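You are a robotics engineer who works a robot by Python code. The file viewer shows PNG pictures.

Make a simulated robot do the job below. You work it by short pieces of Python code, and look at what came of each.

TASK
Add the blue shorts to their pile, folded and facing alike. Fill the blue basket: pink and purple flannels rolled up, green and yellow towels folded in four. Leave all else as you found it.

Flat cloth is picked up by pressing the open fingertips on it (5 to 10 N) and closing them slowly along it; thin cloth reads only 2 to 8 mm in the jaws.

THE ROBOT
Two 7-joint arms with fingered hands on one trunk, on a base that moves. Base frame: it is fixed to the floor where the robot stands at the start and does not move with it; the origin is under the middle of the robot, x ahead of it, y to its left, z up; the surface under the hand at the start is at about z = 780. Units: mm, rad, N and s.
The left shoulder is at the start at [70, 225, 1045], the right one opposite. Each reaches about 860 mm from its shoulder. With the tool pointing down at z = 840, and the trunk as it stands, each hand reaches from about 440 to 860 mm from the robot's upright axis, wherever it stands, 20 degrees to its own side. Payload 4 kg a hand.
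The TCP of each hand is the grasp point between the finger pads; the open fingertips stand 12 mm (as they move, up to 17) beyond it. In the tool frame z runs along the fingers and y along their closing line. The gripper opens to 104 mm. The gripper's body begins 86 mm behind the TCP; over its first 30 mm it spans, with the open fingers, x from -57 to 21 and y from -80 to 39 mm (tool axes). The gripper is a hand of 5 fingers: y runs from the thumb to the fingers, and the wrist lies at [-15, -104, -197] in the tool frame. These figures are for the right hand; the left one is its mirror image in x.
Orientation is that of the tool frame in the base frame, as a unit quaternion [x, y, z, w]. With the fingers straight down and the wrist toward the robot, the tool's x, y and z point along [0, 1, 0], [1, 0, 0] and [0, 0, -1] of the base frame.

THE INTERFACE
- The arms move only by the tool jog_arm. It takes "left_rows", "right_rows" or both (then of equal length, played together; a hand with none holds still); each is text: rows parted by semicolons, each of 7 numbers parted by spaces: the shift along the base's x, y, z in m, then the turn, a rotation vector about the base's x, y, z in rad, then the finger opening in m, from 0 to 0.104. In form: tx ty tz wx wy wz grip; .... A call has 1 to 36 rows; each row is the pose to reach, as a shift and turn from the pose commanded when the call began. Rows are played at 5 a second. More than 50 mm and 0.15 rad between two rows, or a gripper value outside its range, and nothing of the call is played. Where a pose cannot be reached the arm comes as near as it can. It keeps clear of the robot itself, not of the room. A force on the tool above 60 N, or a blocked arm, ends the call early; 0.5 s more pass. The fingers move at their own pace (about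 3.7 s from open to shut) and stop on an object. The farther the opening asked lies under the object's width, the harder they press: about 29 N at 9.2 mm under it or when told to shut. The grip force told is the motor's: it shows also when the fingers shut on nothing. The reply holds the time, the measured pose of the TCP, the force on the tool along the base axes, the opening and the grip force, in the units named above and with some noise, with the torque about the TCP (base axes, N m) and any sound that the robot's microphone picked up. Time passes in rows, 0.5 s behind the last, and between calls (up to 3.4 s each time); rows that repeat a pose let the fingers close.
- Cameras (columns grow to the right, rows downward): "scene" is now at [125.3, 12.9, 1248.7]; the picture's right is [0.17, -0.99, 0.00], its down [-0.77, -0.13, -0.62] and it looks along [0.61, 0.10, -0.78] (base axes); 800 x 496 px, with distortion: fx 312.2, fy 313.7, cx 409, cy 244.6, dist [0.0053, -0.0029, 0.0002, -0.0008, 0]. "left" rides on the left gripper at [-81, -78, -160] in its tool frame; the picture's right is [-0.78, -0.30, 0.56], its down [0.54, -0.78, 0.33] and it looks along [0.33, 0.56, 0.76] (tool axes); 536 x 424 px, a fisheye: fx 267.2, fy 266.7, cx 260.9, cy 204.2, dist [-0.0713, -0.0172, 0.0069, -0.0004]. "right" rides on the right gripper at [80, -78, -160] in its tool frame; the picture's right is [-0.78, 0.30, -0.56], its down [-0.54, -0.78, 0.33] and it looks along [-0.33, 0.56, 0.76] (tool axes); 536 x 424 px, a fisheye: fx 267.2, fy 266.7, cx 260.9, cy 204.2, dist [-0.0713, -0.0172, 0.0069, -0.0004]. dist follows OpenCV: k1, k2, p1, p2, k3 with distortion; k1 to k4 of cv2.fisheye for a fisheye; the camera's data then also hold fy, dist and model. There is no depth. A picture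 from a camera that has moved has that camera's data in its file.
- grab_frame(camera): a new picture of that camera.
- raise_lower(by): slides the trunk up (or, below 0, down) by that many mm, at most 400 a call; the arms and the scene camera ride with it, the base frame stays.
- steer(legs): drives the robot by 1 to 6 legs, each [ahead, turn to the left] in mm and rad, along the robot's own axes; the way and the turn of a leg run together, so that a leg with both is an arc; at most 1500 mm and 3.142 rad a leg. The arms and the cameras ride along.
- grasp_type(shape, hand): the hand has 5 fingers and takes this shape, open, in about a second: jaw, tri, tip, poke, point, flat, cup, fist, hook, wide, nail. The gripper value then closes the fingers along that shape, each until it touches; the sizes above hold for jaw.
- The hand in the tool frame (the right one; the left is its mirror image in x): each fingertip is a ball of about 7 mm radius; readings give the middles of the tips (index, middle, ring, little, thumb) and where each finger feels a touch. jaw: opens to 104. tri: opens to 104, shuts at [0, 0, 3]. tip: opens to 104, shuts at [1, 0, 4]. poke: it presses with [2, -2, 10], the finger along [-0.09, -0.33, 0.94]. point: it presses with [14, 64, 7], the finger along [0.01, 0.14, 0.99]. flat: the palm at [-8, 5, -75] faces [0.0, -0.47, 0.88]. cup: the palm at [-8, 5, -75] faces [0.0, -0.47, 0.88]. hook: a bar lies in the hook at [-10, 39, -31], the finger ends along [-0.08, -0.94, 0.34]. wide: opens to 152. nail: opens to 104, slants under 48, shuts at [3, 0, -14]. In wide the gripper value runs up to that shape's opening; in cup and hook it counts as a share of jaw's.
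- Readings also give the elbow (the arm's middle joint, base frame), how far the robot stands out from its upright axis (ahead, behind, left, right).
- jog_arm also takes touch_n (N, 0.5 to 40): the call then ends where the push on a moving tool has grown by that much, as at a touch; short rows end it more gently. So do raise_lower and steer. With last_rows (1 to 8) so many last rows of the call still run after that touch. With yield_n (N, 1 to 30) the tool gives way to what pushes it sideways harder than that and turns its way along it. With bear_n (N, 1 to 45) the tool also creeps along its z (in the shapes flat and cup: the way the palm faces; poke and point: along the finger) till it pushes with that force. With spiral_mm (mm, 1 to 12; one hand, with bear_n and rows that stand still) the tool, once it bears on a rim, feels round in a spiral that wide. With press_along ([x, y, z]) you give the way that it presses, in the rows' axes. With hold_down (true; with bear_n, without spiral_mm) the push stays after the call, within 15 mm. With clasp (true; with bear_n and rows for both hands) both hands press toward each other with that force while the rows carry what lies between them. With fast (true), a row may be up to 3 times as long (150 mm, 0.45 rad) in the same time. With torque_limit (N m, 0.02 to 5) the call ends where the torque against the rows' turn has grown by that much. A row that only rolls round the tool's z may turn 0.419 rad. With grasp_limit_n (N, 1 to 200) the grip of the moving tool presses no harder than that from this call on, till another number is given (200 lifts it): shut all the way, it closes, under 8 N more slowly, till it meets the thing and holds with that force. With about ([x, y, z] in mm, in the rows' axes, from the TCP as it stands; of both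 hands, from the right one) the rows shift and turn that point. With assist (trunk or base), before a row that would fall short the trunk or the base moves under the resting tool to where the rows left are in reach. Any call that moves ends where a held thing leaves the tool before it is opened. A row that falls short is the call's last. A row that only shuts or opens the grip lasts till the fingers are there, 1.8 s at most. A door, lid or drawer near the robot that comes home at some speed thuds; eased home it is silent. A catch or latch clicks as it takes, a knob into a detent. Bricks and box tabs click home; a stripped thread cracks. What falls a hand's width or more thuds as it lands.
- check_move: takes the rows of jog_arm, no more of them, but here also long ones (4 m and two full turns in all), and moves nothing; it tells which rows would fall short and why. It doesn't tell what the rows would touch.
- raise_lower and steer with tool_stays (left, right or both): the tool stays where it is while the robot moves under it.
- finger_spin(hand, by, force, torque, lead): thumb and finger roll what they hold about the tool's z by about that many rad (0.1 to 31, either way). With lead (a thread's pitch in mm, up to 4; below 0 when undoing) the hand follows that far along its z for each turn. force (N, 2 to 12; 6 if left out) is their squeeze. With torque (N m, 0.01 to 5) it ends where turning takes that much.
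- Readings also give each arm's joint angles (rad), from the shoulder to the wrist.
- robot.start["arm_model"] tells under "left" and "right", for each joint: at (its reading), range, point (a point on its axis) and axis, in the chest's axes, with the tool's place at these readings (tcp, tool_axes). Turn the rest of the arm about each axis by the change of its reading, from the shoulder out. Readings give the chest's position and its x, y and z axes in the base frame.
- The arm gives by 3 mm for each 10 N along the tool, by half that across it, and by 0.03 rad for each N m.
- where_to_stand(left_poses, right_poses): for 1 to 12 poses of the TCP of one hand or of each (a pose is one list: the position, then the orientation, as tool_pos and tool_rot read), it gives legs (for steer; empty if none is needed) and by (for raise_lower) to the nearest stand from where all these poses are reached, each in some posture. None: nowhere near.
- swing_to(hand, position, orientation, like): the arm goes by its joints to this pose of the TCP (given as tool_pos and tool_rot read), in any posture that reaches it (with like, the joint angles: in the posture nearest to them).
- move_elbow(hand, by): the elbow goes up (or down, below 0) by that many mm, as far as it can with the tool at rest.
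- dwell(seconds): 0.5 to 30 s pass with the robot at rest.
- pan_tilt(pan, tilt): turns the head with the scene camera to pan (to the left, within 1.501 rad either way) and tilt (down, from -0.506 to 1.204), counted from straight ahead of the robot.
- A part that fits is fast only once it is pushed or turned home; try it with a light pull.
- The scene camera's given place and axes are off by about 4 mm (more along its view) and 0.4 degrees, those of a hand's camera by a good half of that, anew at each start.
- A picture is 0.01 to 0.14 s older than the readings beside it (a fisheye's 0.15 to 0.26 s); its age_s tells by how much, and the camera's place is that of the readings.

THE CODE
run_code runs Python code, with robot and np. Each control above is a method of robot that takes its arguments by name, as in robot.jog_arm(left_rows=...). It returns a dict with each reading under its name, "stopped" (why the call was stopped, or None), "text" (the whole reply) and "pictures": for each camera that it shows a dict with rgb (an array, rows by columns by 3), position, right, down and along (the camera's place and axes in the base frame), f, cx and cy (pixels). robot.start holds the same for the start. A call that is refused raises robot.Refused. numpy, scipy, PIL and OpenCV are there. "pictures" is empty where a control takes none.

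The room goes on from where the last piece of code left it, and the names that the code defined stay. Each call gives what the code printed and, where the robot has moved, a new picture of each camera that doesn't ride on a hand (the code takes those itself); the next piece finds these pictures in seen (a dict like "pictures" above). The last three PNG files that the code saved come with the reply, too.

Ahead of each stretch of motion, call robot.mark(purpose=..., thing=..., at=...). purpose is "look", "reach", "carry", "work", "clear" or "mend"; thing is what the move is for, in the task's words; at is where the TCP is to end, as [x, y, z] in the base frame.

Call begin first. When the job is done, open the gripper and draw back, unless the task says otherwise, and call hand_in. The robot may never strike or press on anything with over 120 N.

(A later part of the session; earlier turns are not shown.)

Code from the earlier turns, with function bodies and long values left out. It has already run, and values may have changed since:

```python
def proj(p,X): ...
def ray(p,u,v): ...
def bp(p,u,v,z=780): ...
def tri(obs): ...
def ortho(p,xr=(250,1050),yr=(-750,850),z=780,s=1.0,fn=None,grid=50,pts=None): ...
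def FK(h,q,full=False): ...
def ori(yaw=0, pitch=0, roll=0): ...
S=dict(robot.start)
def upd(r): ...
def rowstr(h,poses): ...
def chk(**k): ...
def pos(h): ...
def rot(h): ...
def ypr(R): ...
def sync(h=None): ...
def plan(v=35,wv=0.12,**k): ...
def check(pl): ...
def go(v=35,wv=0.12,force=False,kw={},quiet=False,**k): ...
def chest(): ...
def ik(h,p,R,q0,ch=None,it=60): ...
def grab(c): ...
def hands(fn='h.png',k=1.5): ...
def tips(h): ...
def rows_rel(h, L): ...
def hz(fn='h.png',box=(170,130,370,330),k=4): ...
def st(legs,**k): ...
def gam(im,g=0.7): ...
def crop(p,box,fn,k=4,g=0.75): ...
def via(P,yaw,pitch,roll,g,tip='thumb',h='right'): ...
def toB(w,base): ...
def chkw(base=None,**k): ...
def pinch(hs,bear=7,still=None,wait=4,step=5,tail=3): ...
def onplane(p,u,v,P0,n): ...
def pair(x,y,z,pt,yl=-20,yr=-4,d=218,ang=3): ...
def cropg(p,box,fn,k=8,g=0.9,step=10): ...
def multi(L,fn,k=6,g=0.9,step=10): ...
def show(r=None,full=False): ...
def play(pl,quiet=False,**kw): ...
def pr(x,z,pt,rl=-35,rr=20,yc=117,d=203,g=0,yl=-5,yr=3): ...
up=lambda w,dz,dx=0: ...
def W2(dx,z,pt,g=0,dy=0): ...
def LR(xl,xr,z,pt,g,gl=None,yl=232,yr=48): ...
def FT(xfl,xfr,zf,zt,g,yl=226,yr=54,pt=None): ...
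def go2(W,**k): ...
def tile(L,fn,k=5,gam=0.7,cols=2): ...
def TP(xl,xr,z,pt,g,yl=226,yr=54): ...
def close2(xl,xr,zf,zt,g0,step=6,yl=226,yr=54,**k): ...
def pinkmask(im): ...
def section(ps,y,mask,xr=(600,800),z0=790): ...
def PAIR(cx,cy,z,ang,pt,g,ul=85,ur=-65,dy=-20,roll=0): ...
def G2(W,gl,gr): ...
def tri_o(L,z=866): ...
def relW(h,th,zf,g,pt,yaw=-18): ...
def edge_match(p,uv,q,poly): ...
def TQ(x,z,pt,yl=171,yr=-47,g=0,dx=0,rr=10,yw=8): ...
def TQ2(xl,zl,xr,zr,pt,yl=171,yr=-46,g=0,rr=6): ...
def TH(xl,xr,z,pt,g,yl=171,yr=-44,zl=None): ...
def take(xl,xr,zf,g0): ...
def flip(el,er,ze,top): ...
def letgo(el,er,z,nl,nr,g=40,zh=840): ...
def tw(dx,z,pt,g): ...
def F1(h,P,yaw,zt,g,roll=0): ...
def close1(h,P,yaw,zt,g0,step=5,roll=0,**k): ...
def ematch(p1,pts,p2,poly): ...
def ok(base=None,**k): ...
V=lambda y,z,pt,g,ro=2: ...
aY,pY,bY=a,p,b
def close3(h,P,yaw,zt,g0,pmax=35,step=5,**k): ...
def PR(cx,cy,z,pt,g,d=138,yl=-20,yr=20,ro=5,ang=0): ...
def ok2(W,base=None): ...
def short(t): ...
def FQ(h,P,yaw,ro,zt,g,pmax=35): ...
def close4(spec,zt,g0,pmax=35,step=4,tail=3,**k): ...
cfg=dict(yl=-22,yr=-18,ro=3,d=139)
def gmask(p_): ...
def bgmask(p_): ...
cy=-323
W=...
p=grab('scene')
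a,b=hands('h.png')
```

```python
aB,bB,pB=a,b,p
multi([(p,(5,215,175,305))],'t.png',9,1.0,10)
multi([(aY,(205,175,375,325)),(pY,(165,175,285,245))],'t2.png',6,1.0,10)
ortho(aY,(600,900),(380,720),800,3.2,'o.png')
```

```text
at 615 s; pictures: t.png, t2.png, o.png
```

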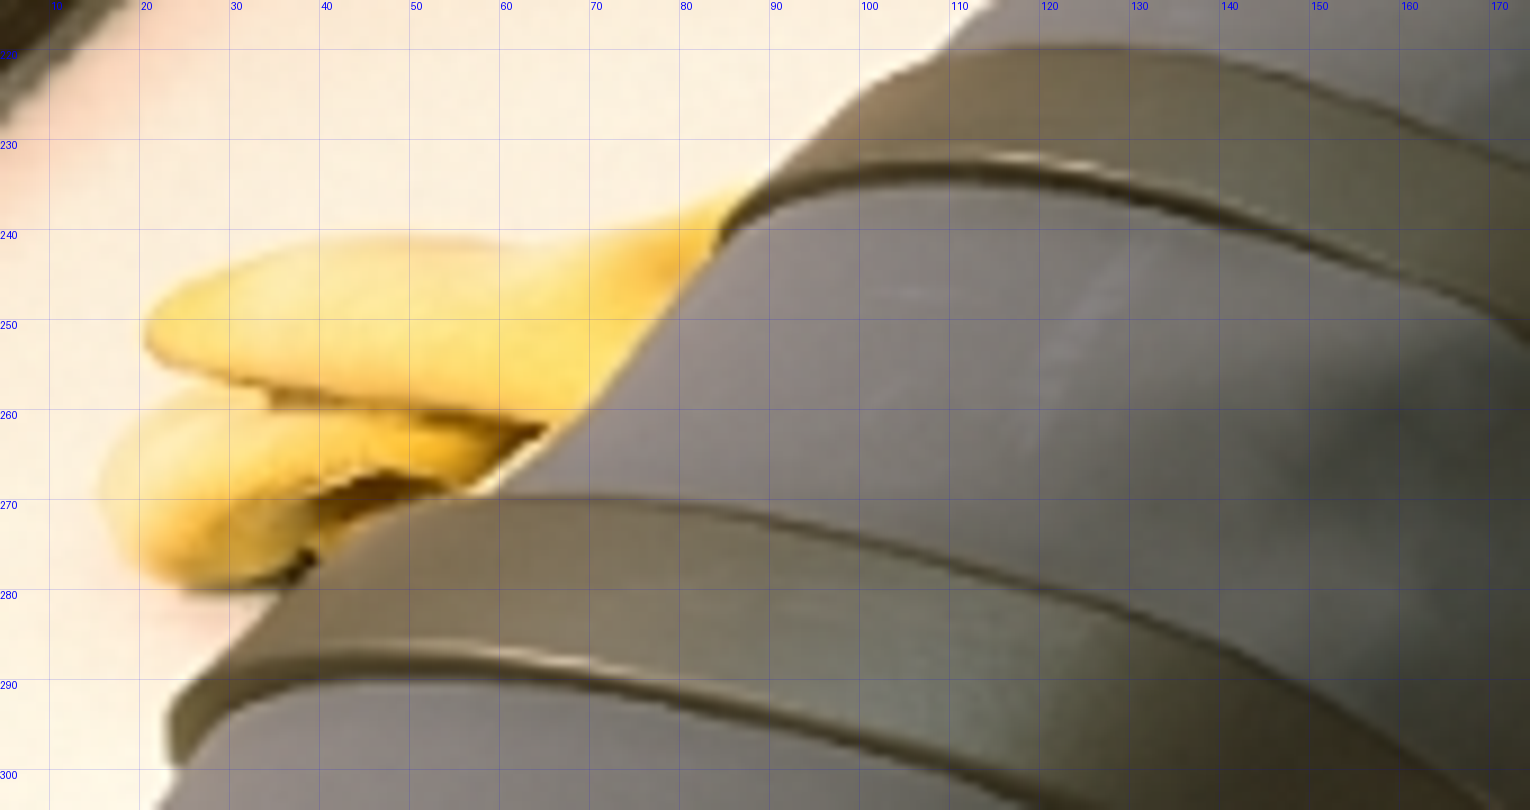

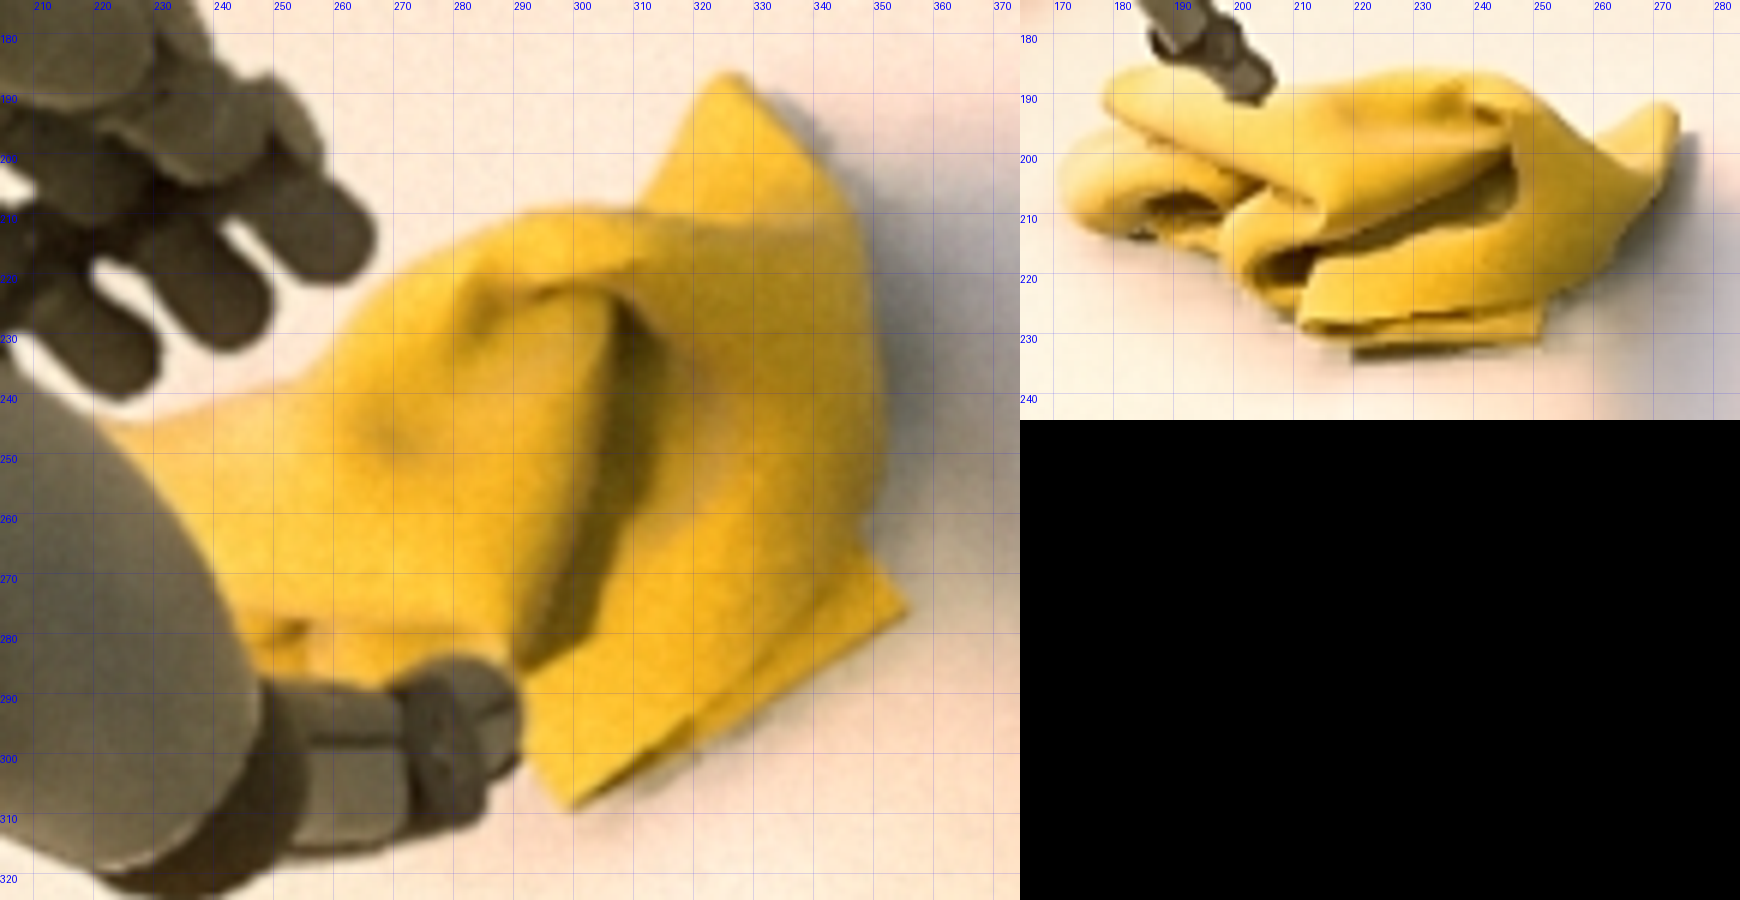

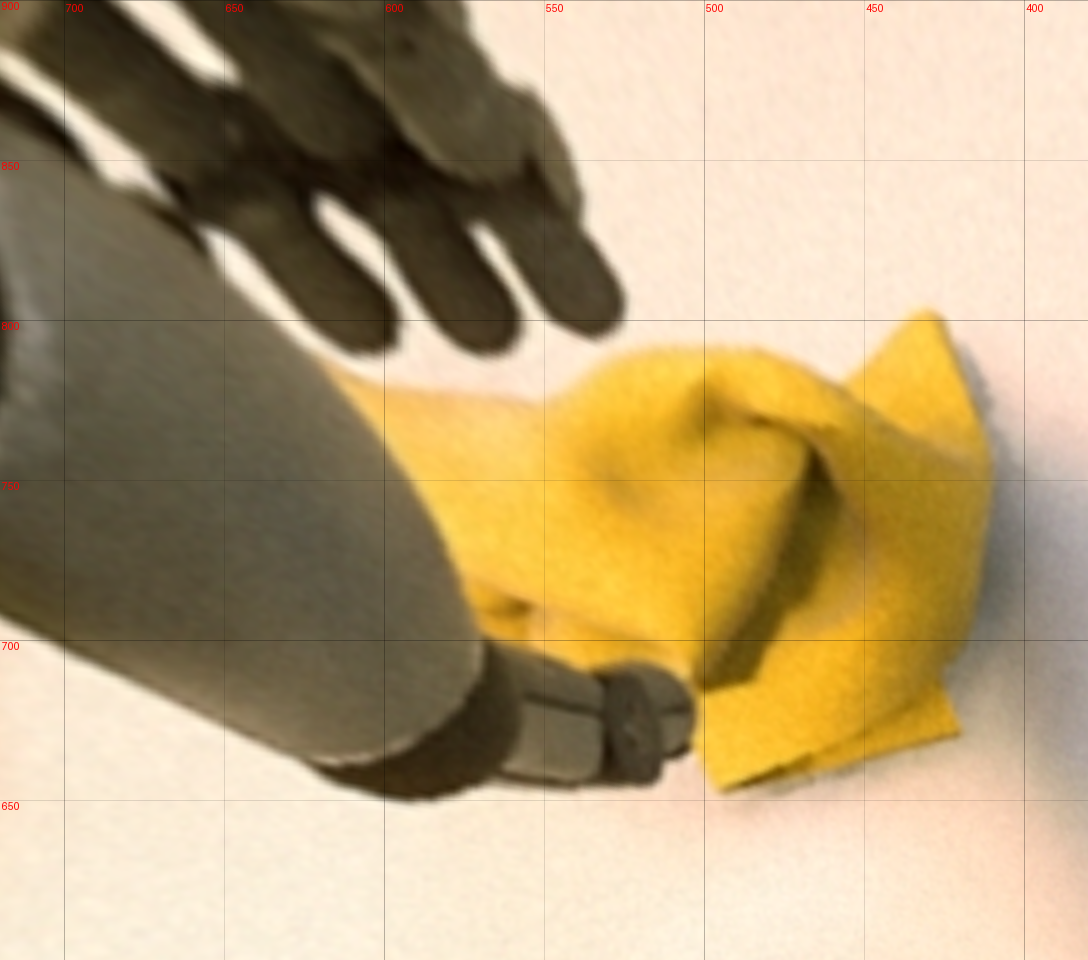

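```python
robot.mark(purpose='reach',thing='yellow towel',at=[665,400,865])
r=st([[0,0.33]])
WL=[(770,200,925,15,10,0,44),(665,395,868,45,10,0,40)]
WR=[(780,-110,935,5,12,3,46),(640,-40,950,15,10,5,46)]
r=go(left=WL,right=WR,v=[38,32],wv=0.13,kw=dict(grasp_limit_n=200))
p=grab('scene'); a,b=hands('h.png')
aY2=a
multi([(a,(170,150,400,400))],'t.png',5,1.1,10)
```

```text
left [846.5, 23.7, 929.6] ypr [-3.0, 14.0, -3.0] w 45.9 gf 0.1 F [-1.6, 0.6, 0.8] elb [475.0, 267.0, 1052.0] q [1.57, 0.12, -1.4, 1.02, 0.86, -1.06, 0.91]
right [902.0, -138.2, 929.5] ypr [1.0, 14.0, 3.0] w 45.3 gf 0.1 F [-0.2, -1.0, 0.9] elb [489.0, -327.0, 1112.0] q [1.8, 0.44, -1.9, 1.02, 1.26, -0.78, 0.88]
t 616.5 base [93.5, -6.2, 0.073] chest z 1047.7
left [664.7, 394.8, 867.8] ypr [45.0, 10.0, -0.0] w 40.0 gf 0.0 F [0.4, -0.4, 0.7] elb [318.0, 506.0, 1029.0] q [1.46, 1.01, -1.44, 1.85, 0.7, -1.58, 1.52]
right [639.6, -40.2, 949.9] ypr [15.0, 10.0, 5.0] w 45.3 gf 0.0 F [-1.3, -0.5, -0.2] elb [434.0, -403.0, 1164.0] q [2.05, 0.7, -1.87, 2.07, 1.1, -1.06, 1.4]
t 619.6 base [93.5, -6.2, 0.073] chest z 1047.3
at 620 s; pictures: scene, h.png, t.png
```

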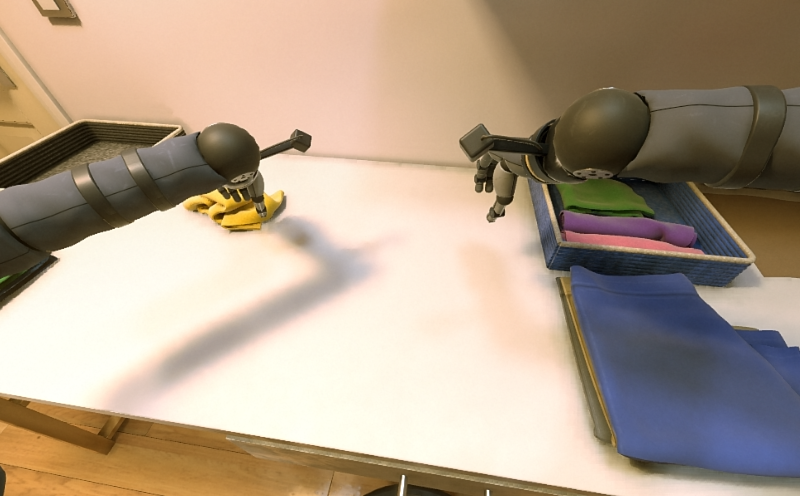

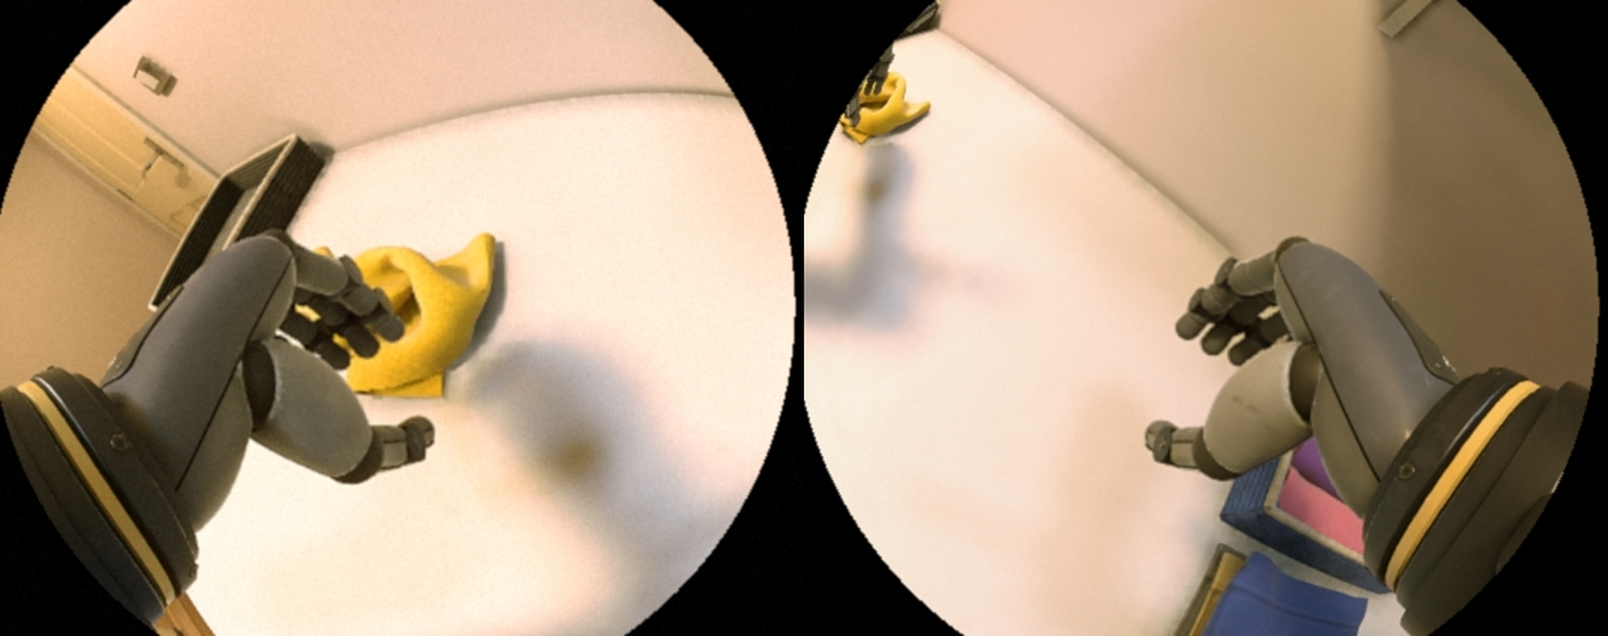

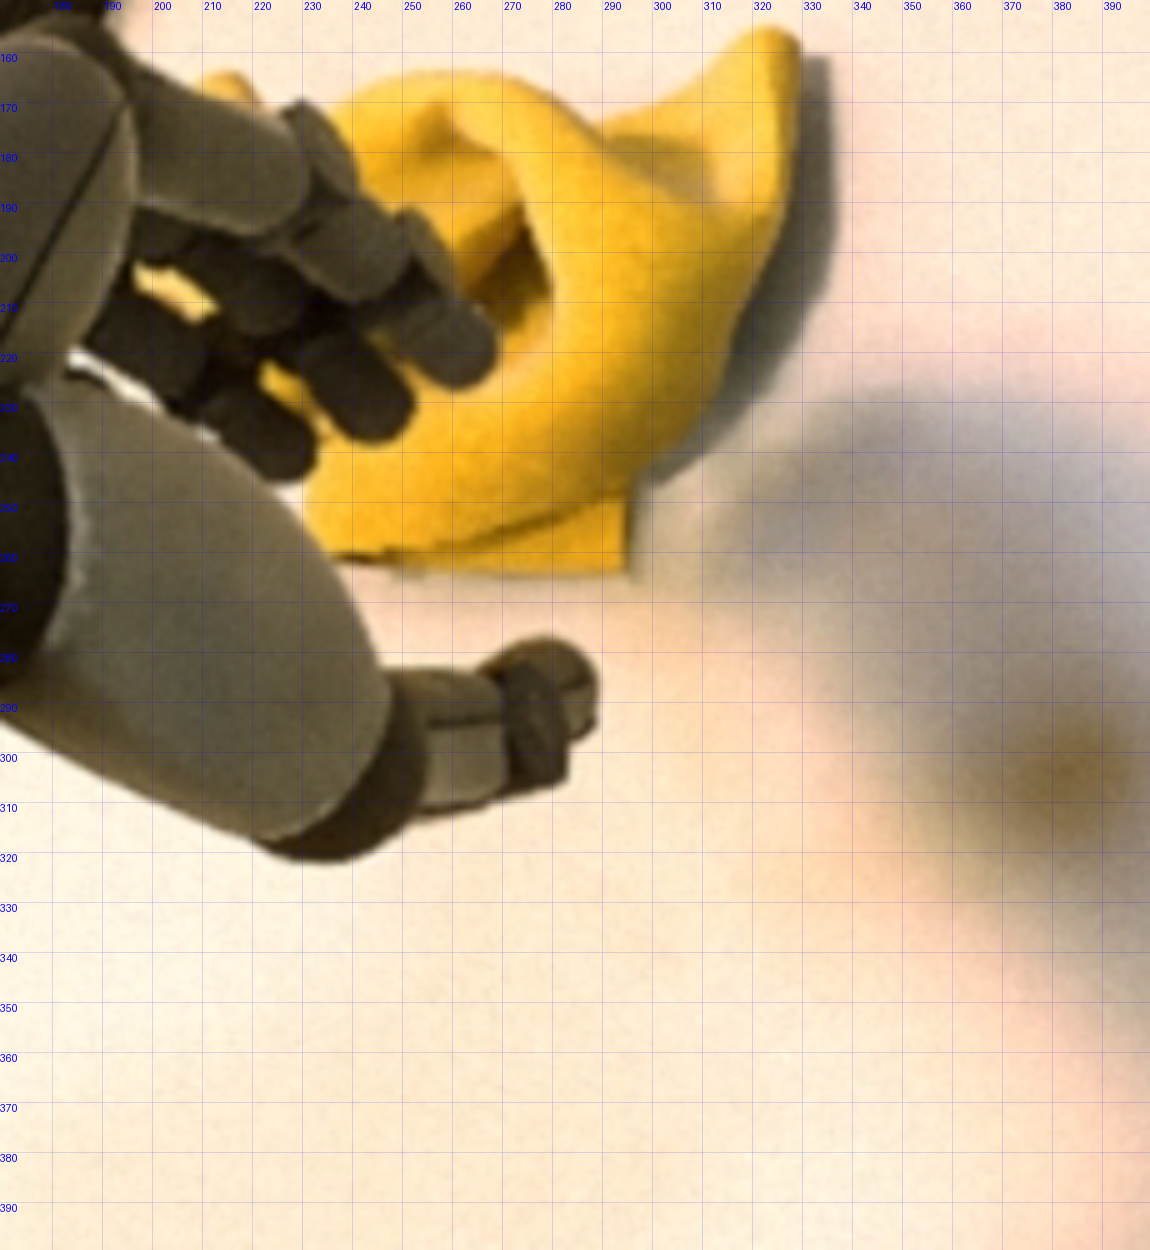

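```python
print('P0',tri([(aY2,294,264),(aY,356,277),(pY,250.5,231.5)]))
print('P0-side under hood',tri([(aY2,294,249),(aY,346,264),(pY,250.5,225)]))
print('fold tip',tri([(aY,299,310),(pY,211.5,229.5)]))
print('T1',tri([(aY2,324,156),(aY,326,187),(pY,271,192)]))
print('top',tri([(aY2,273,190),(aY,306,224),(pY,246,199)]))
ortho(aY2,(600,850),(360,600),792,4,'o.png')
```

```text
P0 (array([672.7, 426.8, 783.1]), [[1.0, 0.4], [-1.6, 2.7], [1.2, -1.0]])
P0-side under hood (array([689.4, 433.6, 786.9]), [[0.5, -1.5], [-0.6, 4.2], [1.4, -1.0]])
fold tip (array([651.7, 499.8, 796.4]), [[-1.5, 1.5], [1.4, -0.2]])
T1 (array([794.4, 429.5, 803.6]), [[0.6, 0.9], [-0.8, 3.5], [1.3, -1.8]])
top (array([738. , 459.1, 823.5]), [[3.1, -1.5], [0.5, 6.2], [0.1, -2.4]])
at 620 s; pictures: o.png
```

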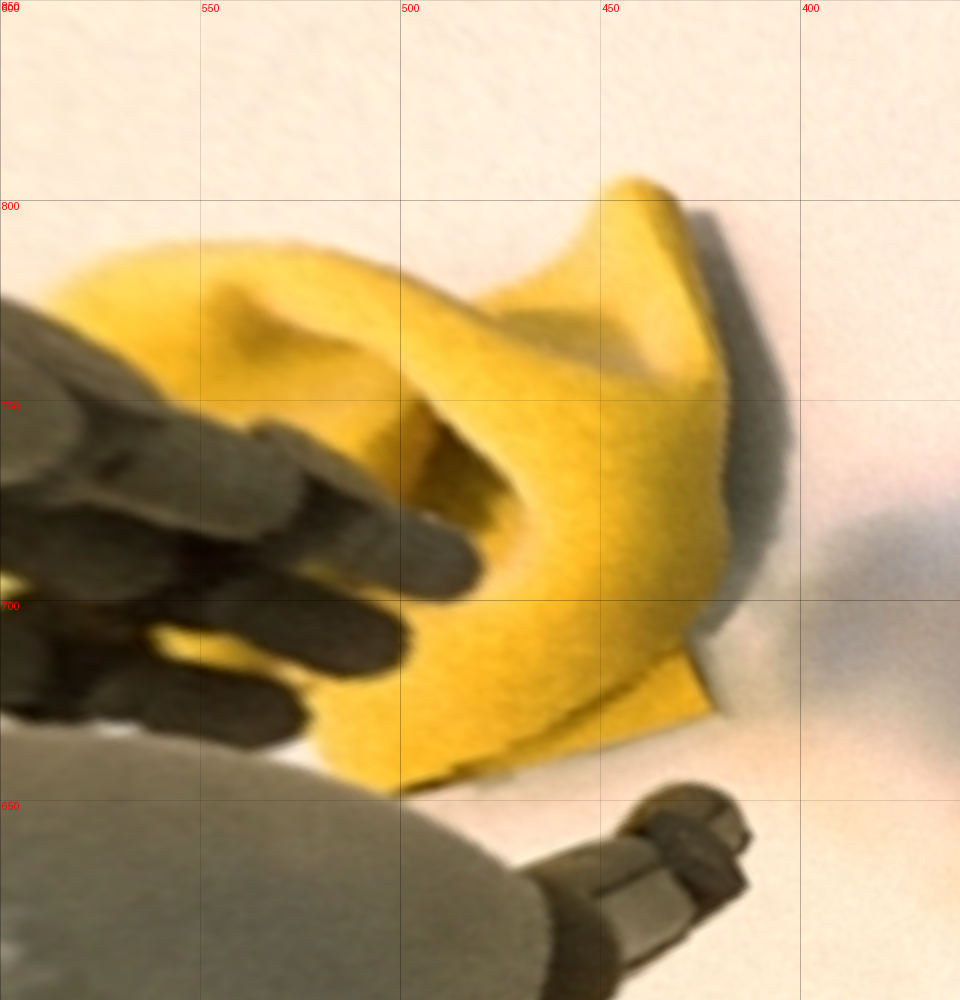

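```python
w=(694,459,803,25,5,0,42)
robot.mark(purpose='reach',thing='yellow towel',at=[694,459,803])
r=go(left=[(685,440,852,32,7,0,42),up(w,18),w],v=[22,14,6],quiet=True)
print(tips('left'),S['left_contact_force'])
if not r['stopped']:
    r=play({'left':rows_rel('left',[(0,0,0,g) for g in (34,26,18,10,0,0,0,0)])})
    a,b=hands('h.png')
```

```text
[[724. 465. 806.]
 [716. 480. 807.]
 [709. 495. 810.]
 [704. 509. 823.]
 [669. 447. 801.]] [0.3, 0.9, 7.8]
left [694.9, 458.5, 805.6] ypr [25.0, 5.0, 0.0] w 2.8 gf 29.0 F [1.9, 1.8, 4.7] elb [286.0, 522.0, 1018.0] q [1.37, 1.12, -1.47, 1.59, 0.87, -1.04, 1.02]
right [639.8, -40.8, 950.1] ypr [15.0, 10.0, 5.0] w 45.3 gf 0.0 F [-1.3, 0.4, -0.8] elb [434.0, -403.0, 1164.0] q [2.04, 0.7, -1.87, 2.06, 1.1, -1.06, 1.4]
t 624.2 base [93.5, -6.2, 0.073] chest z 1047.9
at 624 s; pictures: scene, h.png
```

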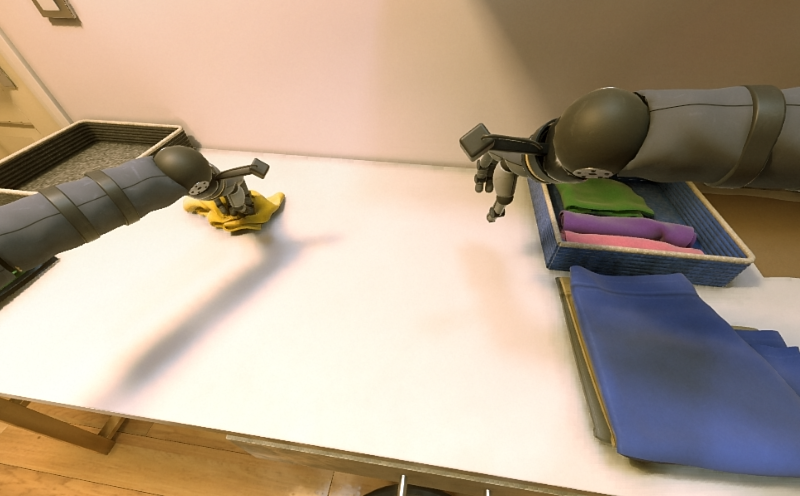

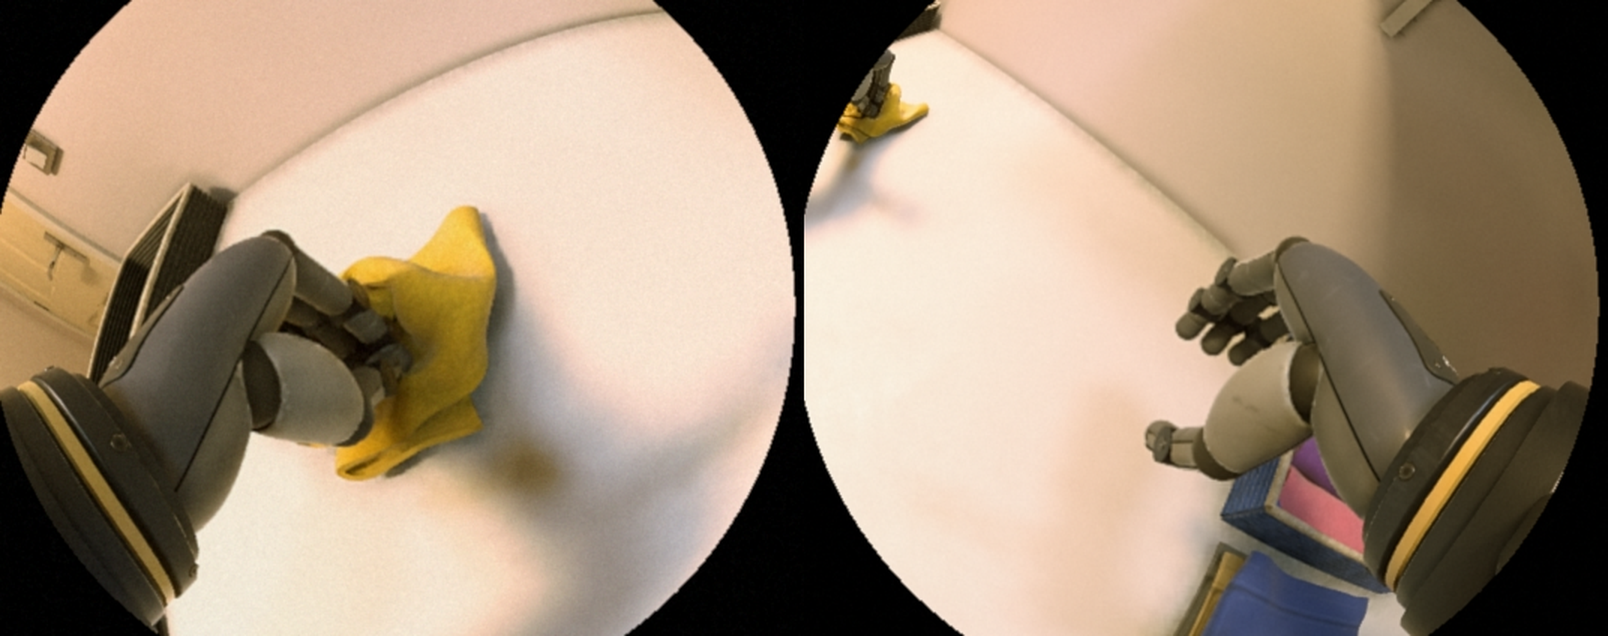

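```python
robot.mark(purpose='work',thing='yellow towel',at=[690,420,930])
r=go(left=[(695,458,825,25,5,0,0),(694,445,900,20,5,0,0)],v=[8,18])
p=grab('scene'); a,b=hands('h.png')
```

```text
STOPPED: stopped in row 1 (left hand): the held thing left the tool; the commanded pose is now the measured one
  > stopped in row 1 (left hand): the held thing left the tool; the commanded pose is now the measured one
left [694.6, 458.8, 808.1] ypr [25.0, 5.0, 0.0] w 0.9 gf 28.9 F [1.2, 1.8, 1.6] elb [286.0, 522.0, 1019.0] q [1.38, 1.11, -1.46, 1.58, 0.88, -1.05, 1.01]
right [640.0, -40.6, 950.0] ypr [15.0, 10.0, 5.0] w 45.3 gf 0.1 F [-1.3, 0.4, -0.8] elb [434.0, -403.0, 1164.0] q [2.04, 0.7, -1.87, 2.06, 1.1, -1.06, 1.4]
t 625.0 base [93.5, -6.2, 0.073] chest z 1047.8
at 625 s; pictures: scene, h.png
```

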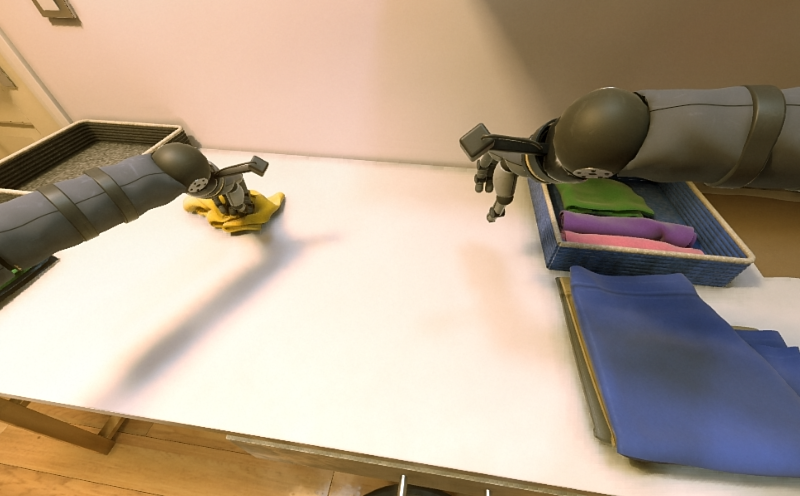

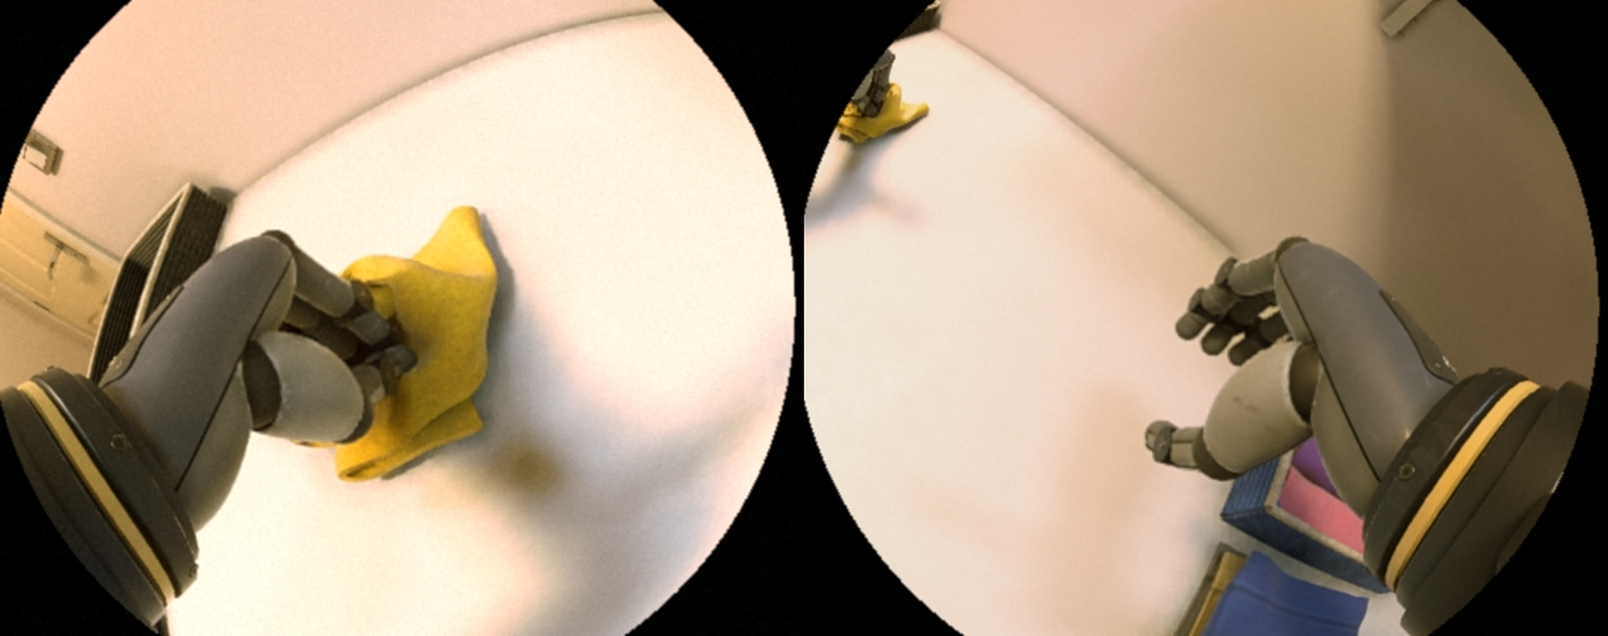

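```python
multi([(a,(200,125,350,330)),(p,(175,180,295,245))],'t.png',6,1.1,10)
ortho(a,(600,850),(360,600),792,4,'o.png')
```

```text
at 625 s; pictures: t.png, o.png
```

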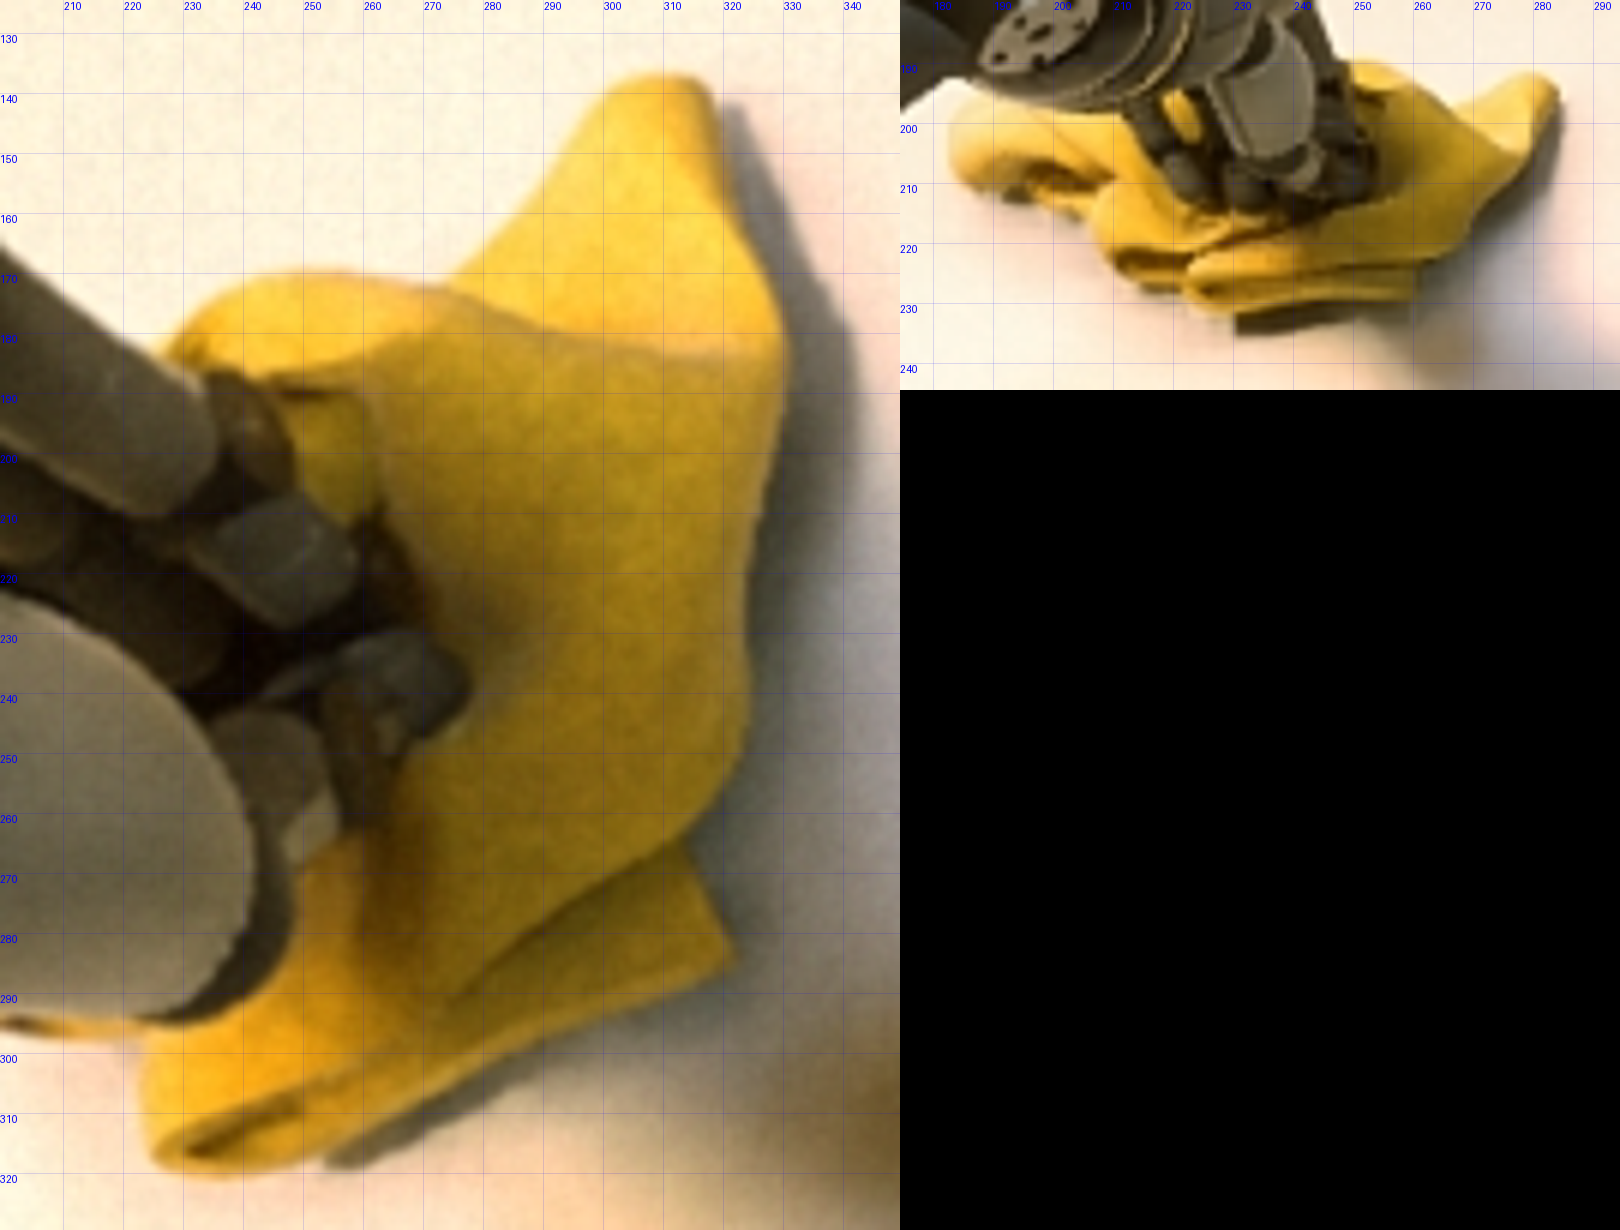

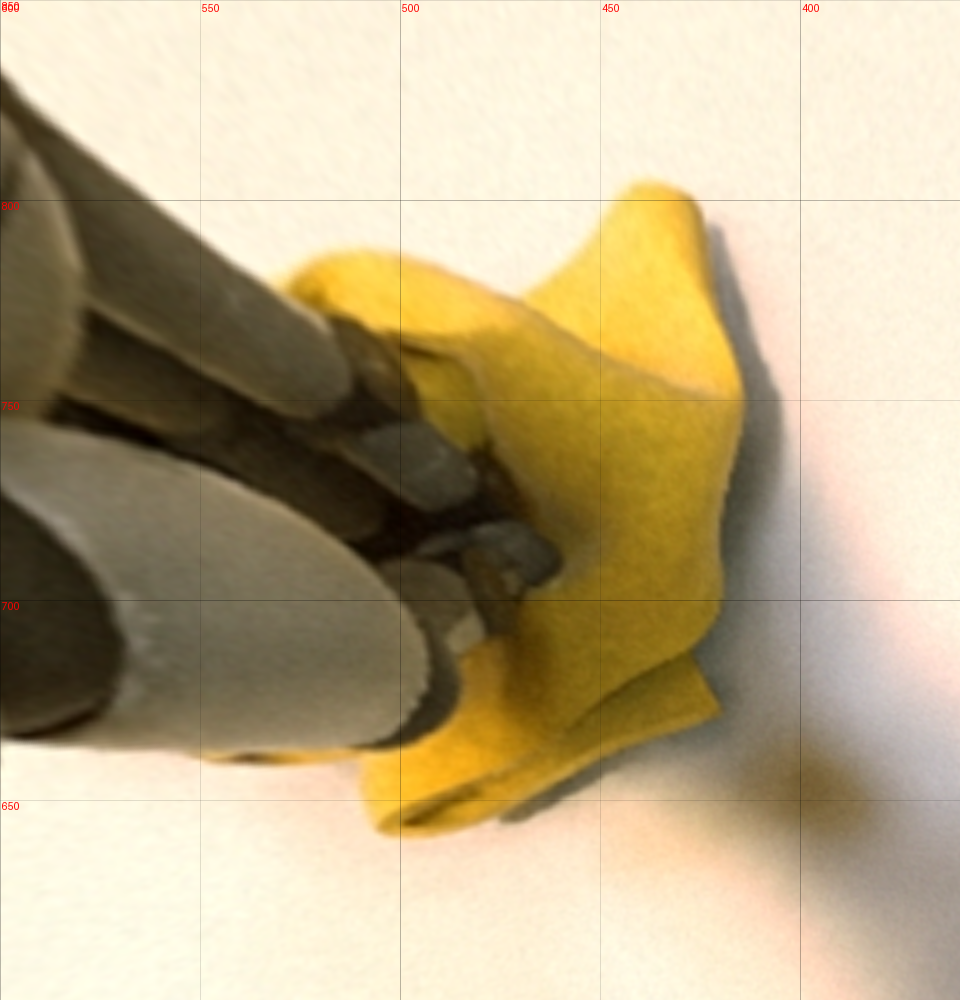

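```python
print('hood edge',tri([(a,295,274),(p,251,223.5)]),tri([(a,313,263),(p,262,222.5)]))
P=(709,468,804)
w=F1('left',P,35,795.5,46)
robot.mark(purpose='mend',thing='yellow towel',at=[round(v) for v in w[:3]])
r=go(left=[(692,456,816,28,6,0,22),up(w,12),w],v=[3,2.5,5],quiet=True)
print(tips('left'),S['left_contact_force'])
if not r['stopped']:
    r=close3('left',P,35,795.5,46,pmax=25)
    a,b=hands('h.png')
```

```text
hood edge (array([681. , 449. , 785.8]), [[-4.3, 1.6], [1.7, 0.2]]) (array([690.2, 431.9, 783.8]), [[-0.3, 0.1], [0.1, 0.0]])
[[714. 462. 805.]
 [704. 476. 805.]
 [696. 489. 810.]
 [686. 501. 822.]
 [663. 433. 796.]] [-1.5, 0.6, 3.4]
left [701.0, 458.6, 803.5] ypr [35.0, 23.0, 0.0] w 10.8 gf 28.7 F [0.4, 2.1, 1.7] elb [284.0, 520.0, 999.0] q [1.26, 1.1, -1.48, 1.74, 0.34, -1.16, 1.51]
right [639.9, -40.7, 950.1] ypr [15.0, 10.0, 5.0] w 45.3 gf 0.0 F [-1.2, 0.5, -0.9] elb [434.0, -403.0, 1164.0] q [2.04, 0.7, -1.87, 2.06, 1.1, -1.06, 1.4]
t 630.2 base [93.5, -6.2, 0.073] chest z 1047.9
at 630 s; pictures: scene, h.png
```

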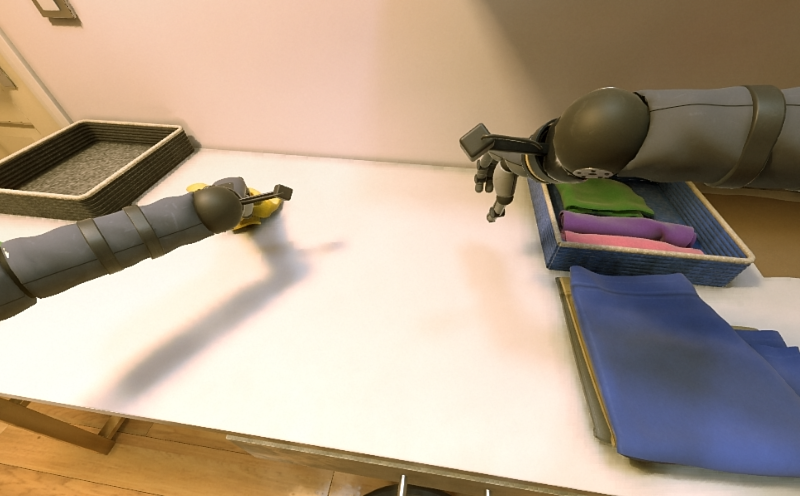

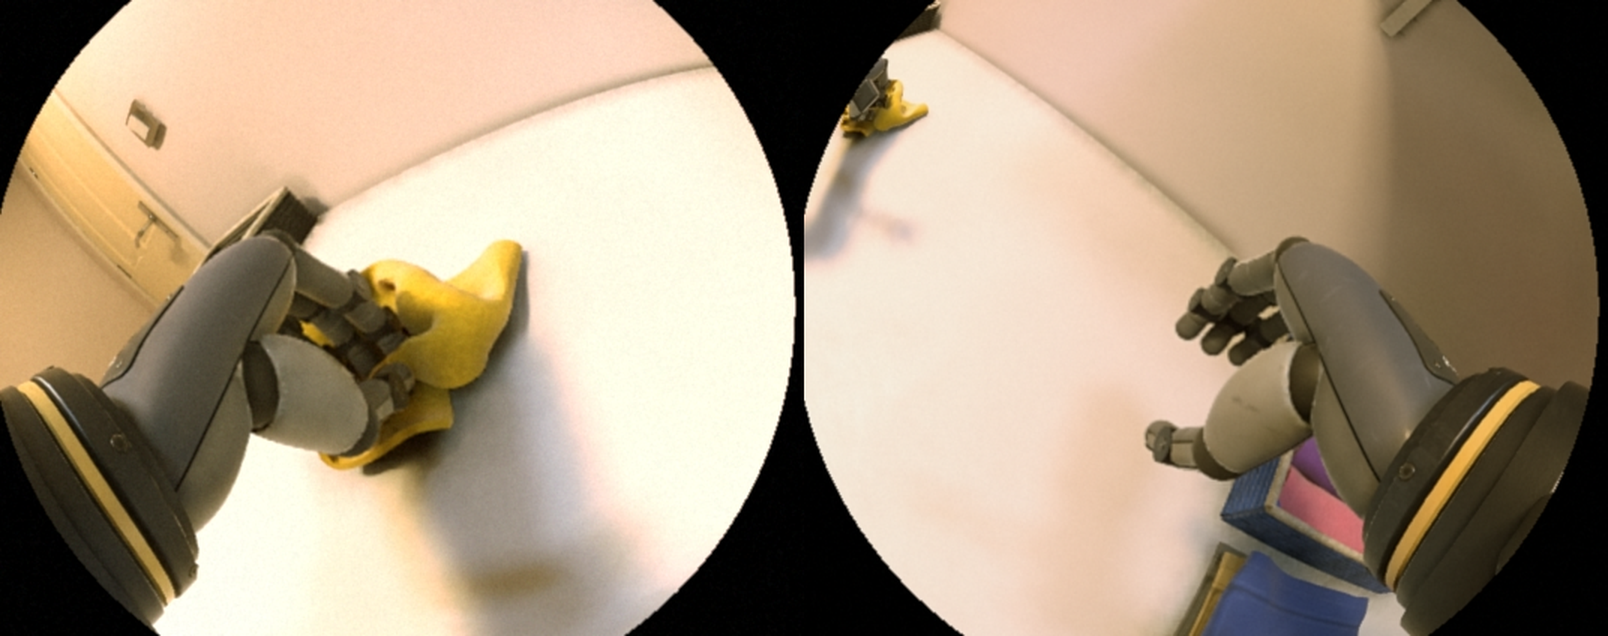

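```python
robot.mark(purpose='work',thing='yellow towel',at=[660,230,1170])
r=go(left=[(700,456,830,33,20,0,0),(690,400,980,18,12,-4,0),(660,240,1170,0,15,-10,0)],v=[12,28,32])
p=grab('scene'); a,b=hands('h.png')
```

```text
left [659.2, 239.3, 1168.0] ypr [0.0, 15.0, -10.0] w 1.2 gf 29.5 F [0.0, 0.3, -1.4] elb [347.0, 472.0, 1135.0] q [1.92, 0.84, -1.14, 1.66, 1.36, -1.46, 0.8]
right [640.1, -40.7, 949.9] ypr [15.0, 10.0, 5.0] w 45.3 gf 0.2 F [-1.2, 0.6, -1.6] elb [434.0, -403.0, 1164.0] q [2.04, 0.7, -1.87, 2.06, 1.1, -1.06, 1.4]
t 633.9 base [93.5, -6.2, 0.073] chest z 1048.4
at 634 s; pictures: scene, h.png
```

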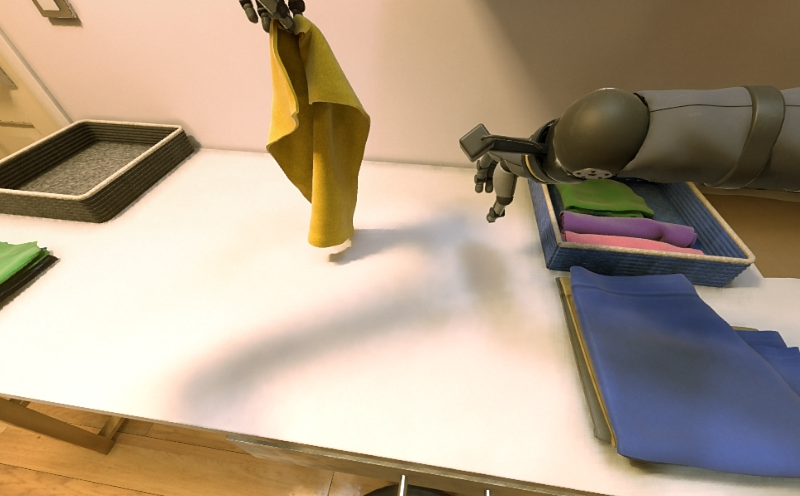

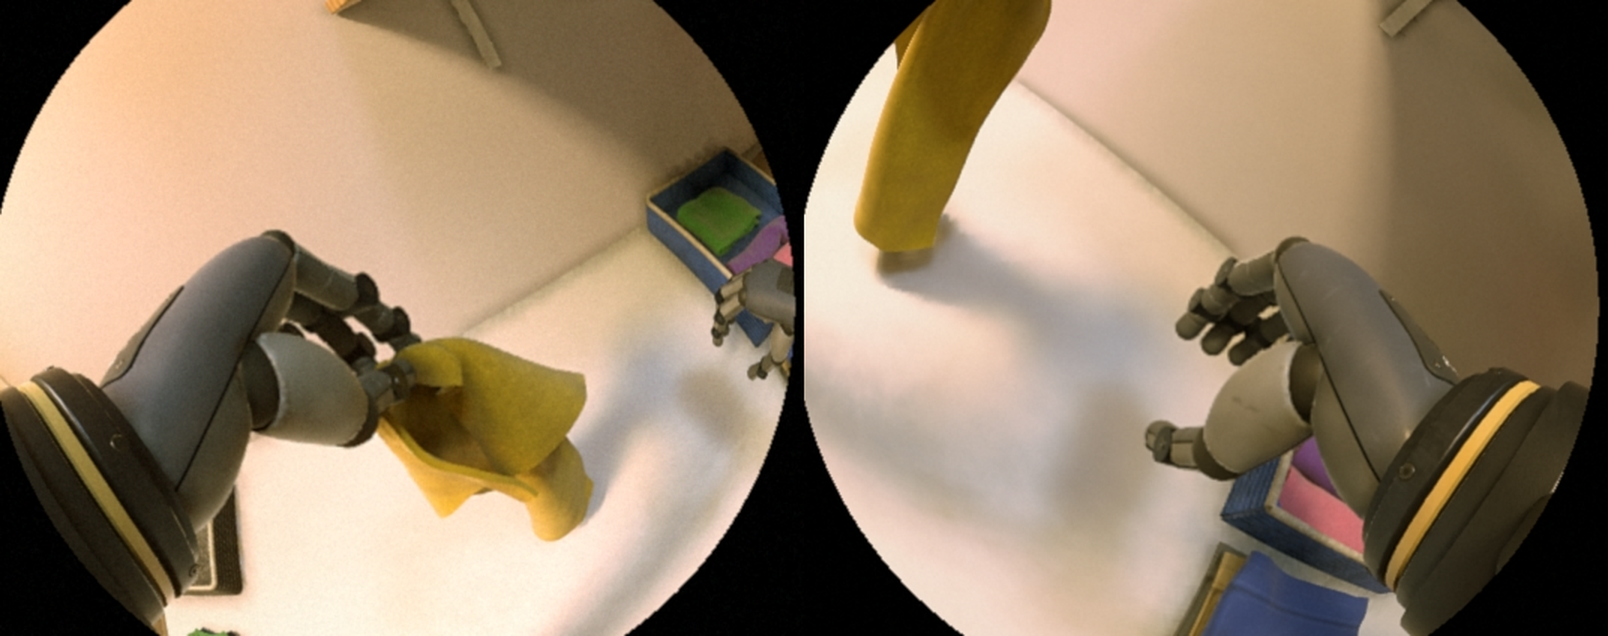

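```python
p=grab('scene'); a,b=hands('h.png')
multi([(p,(235,0,395,265)),(a,(235,200,415,380))],'t.png',5,0.8,20)
```

```text
at 638 s; pictures: h.png, t.png
```

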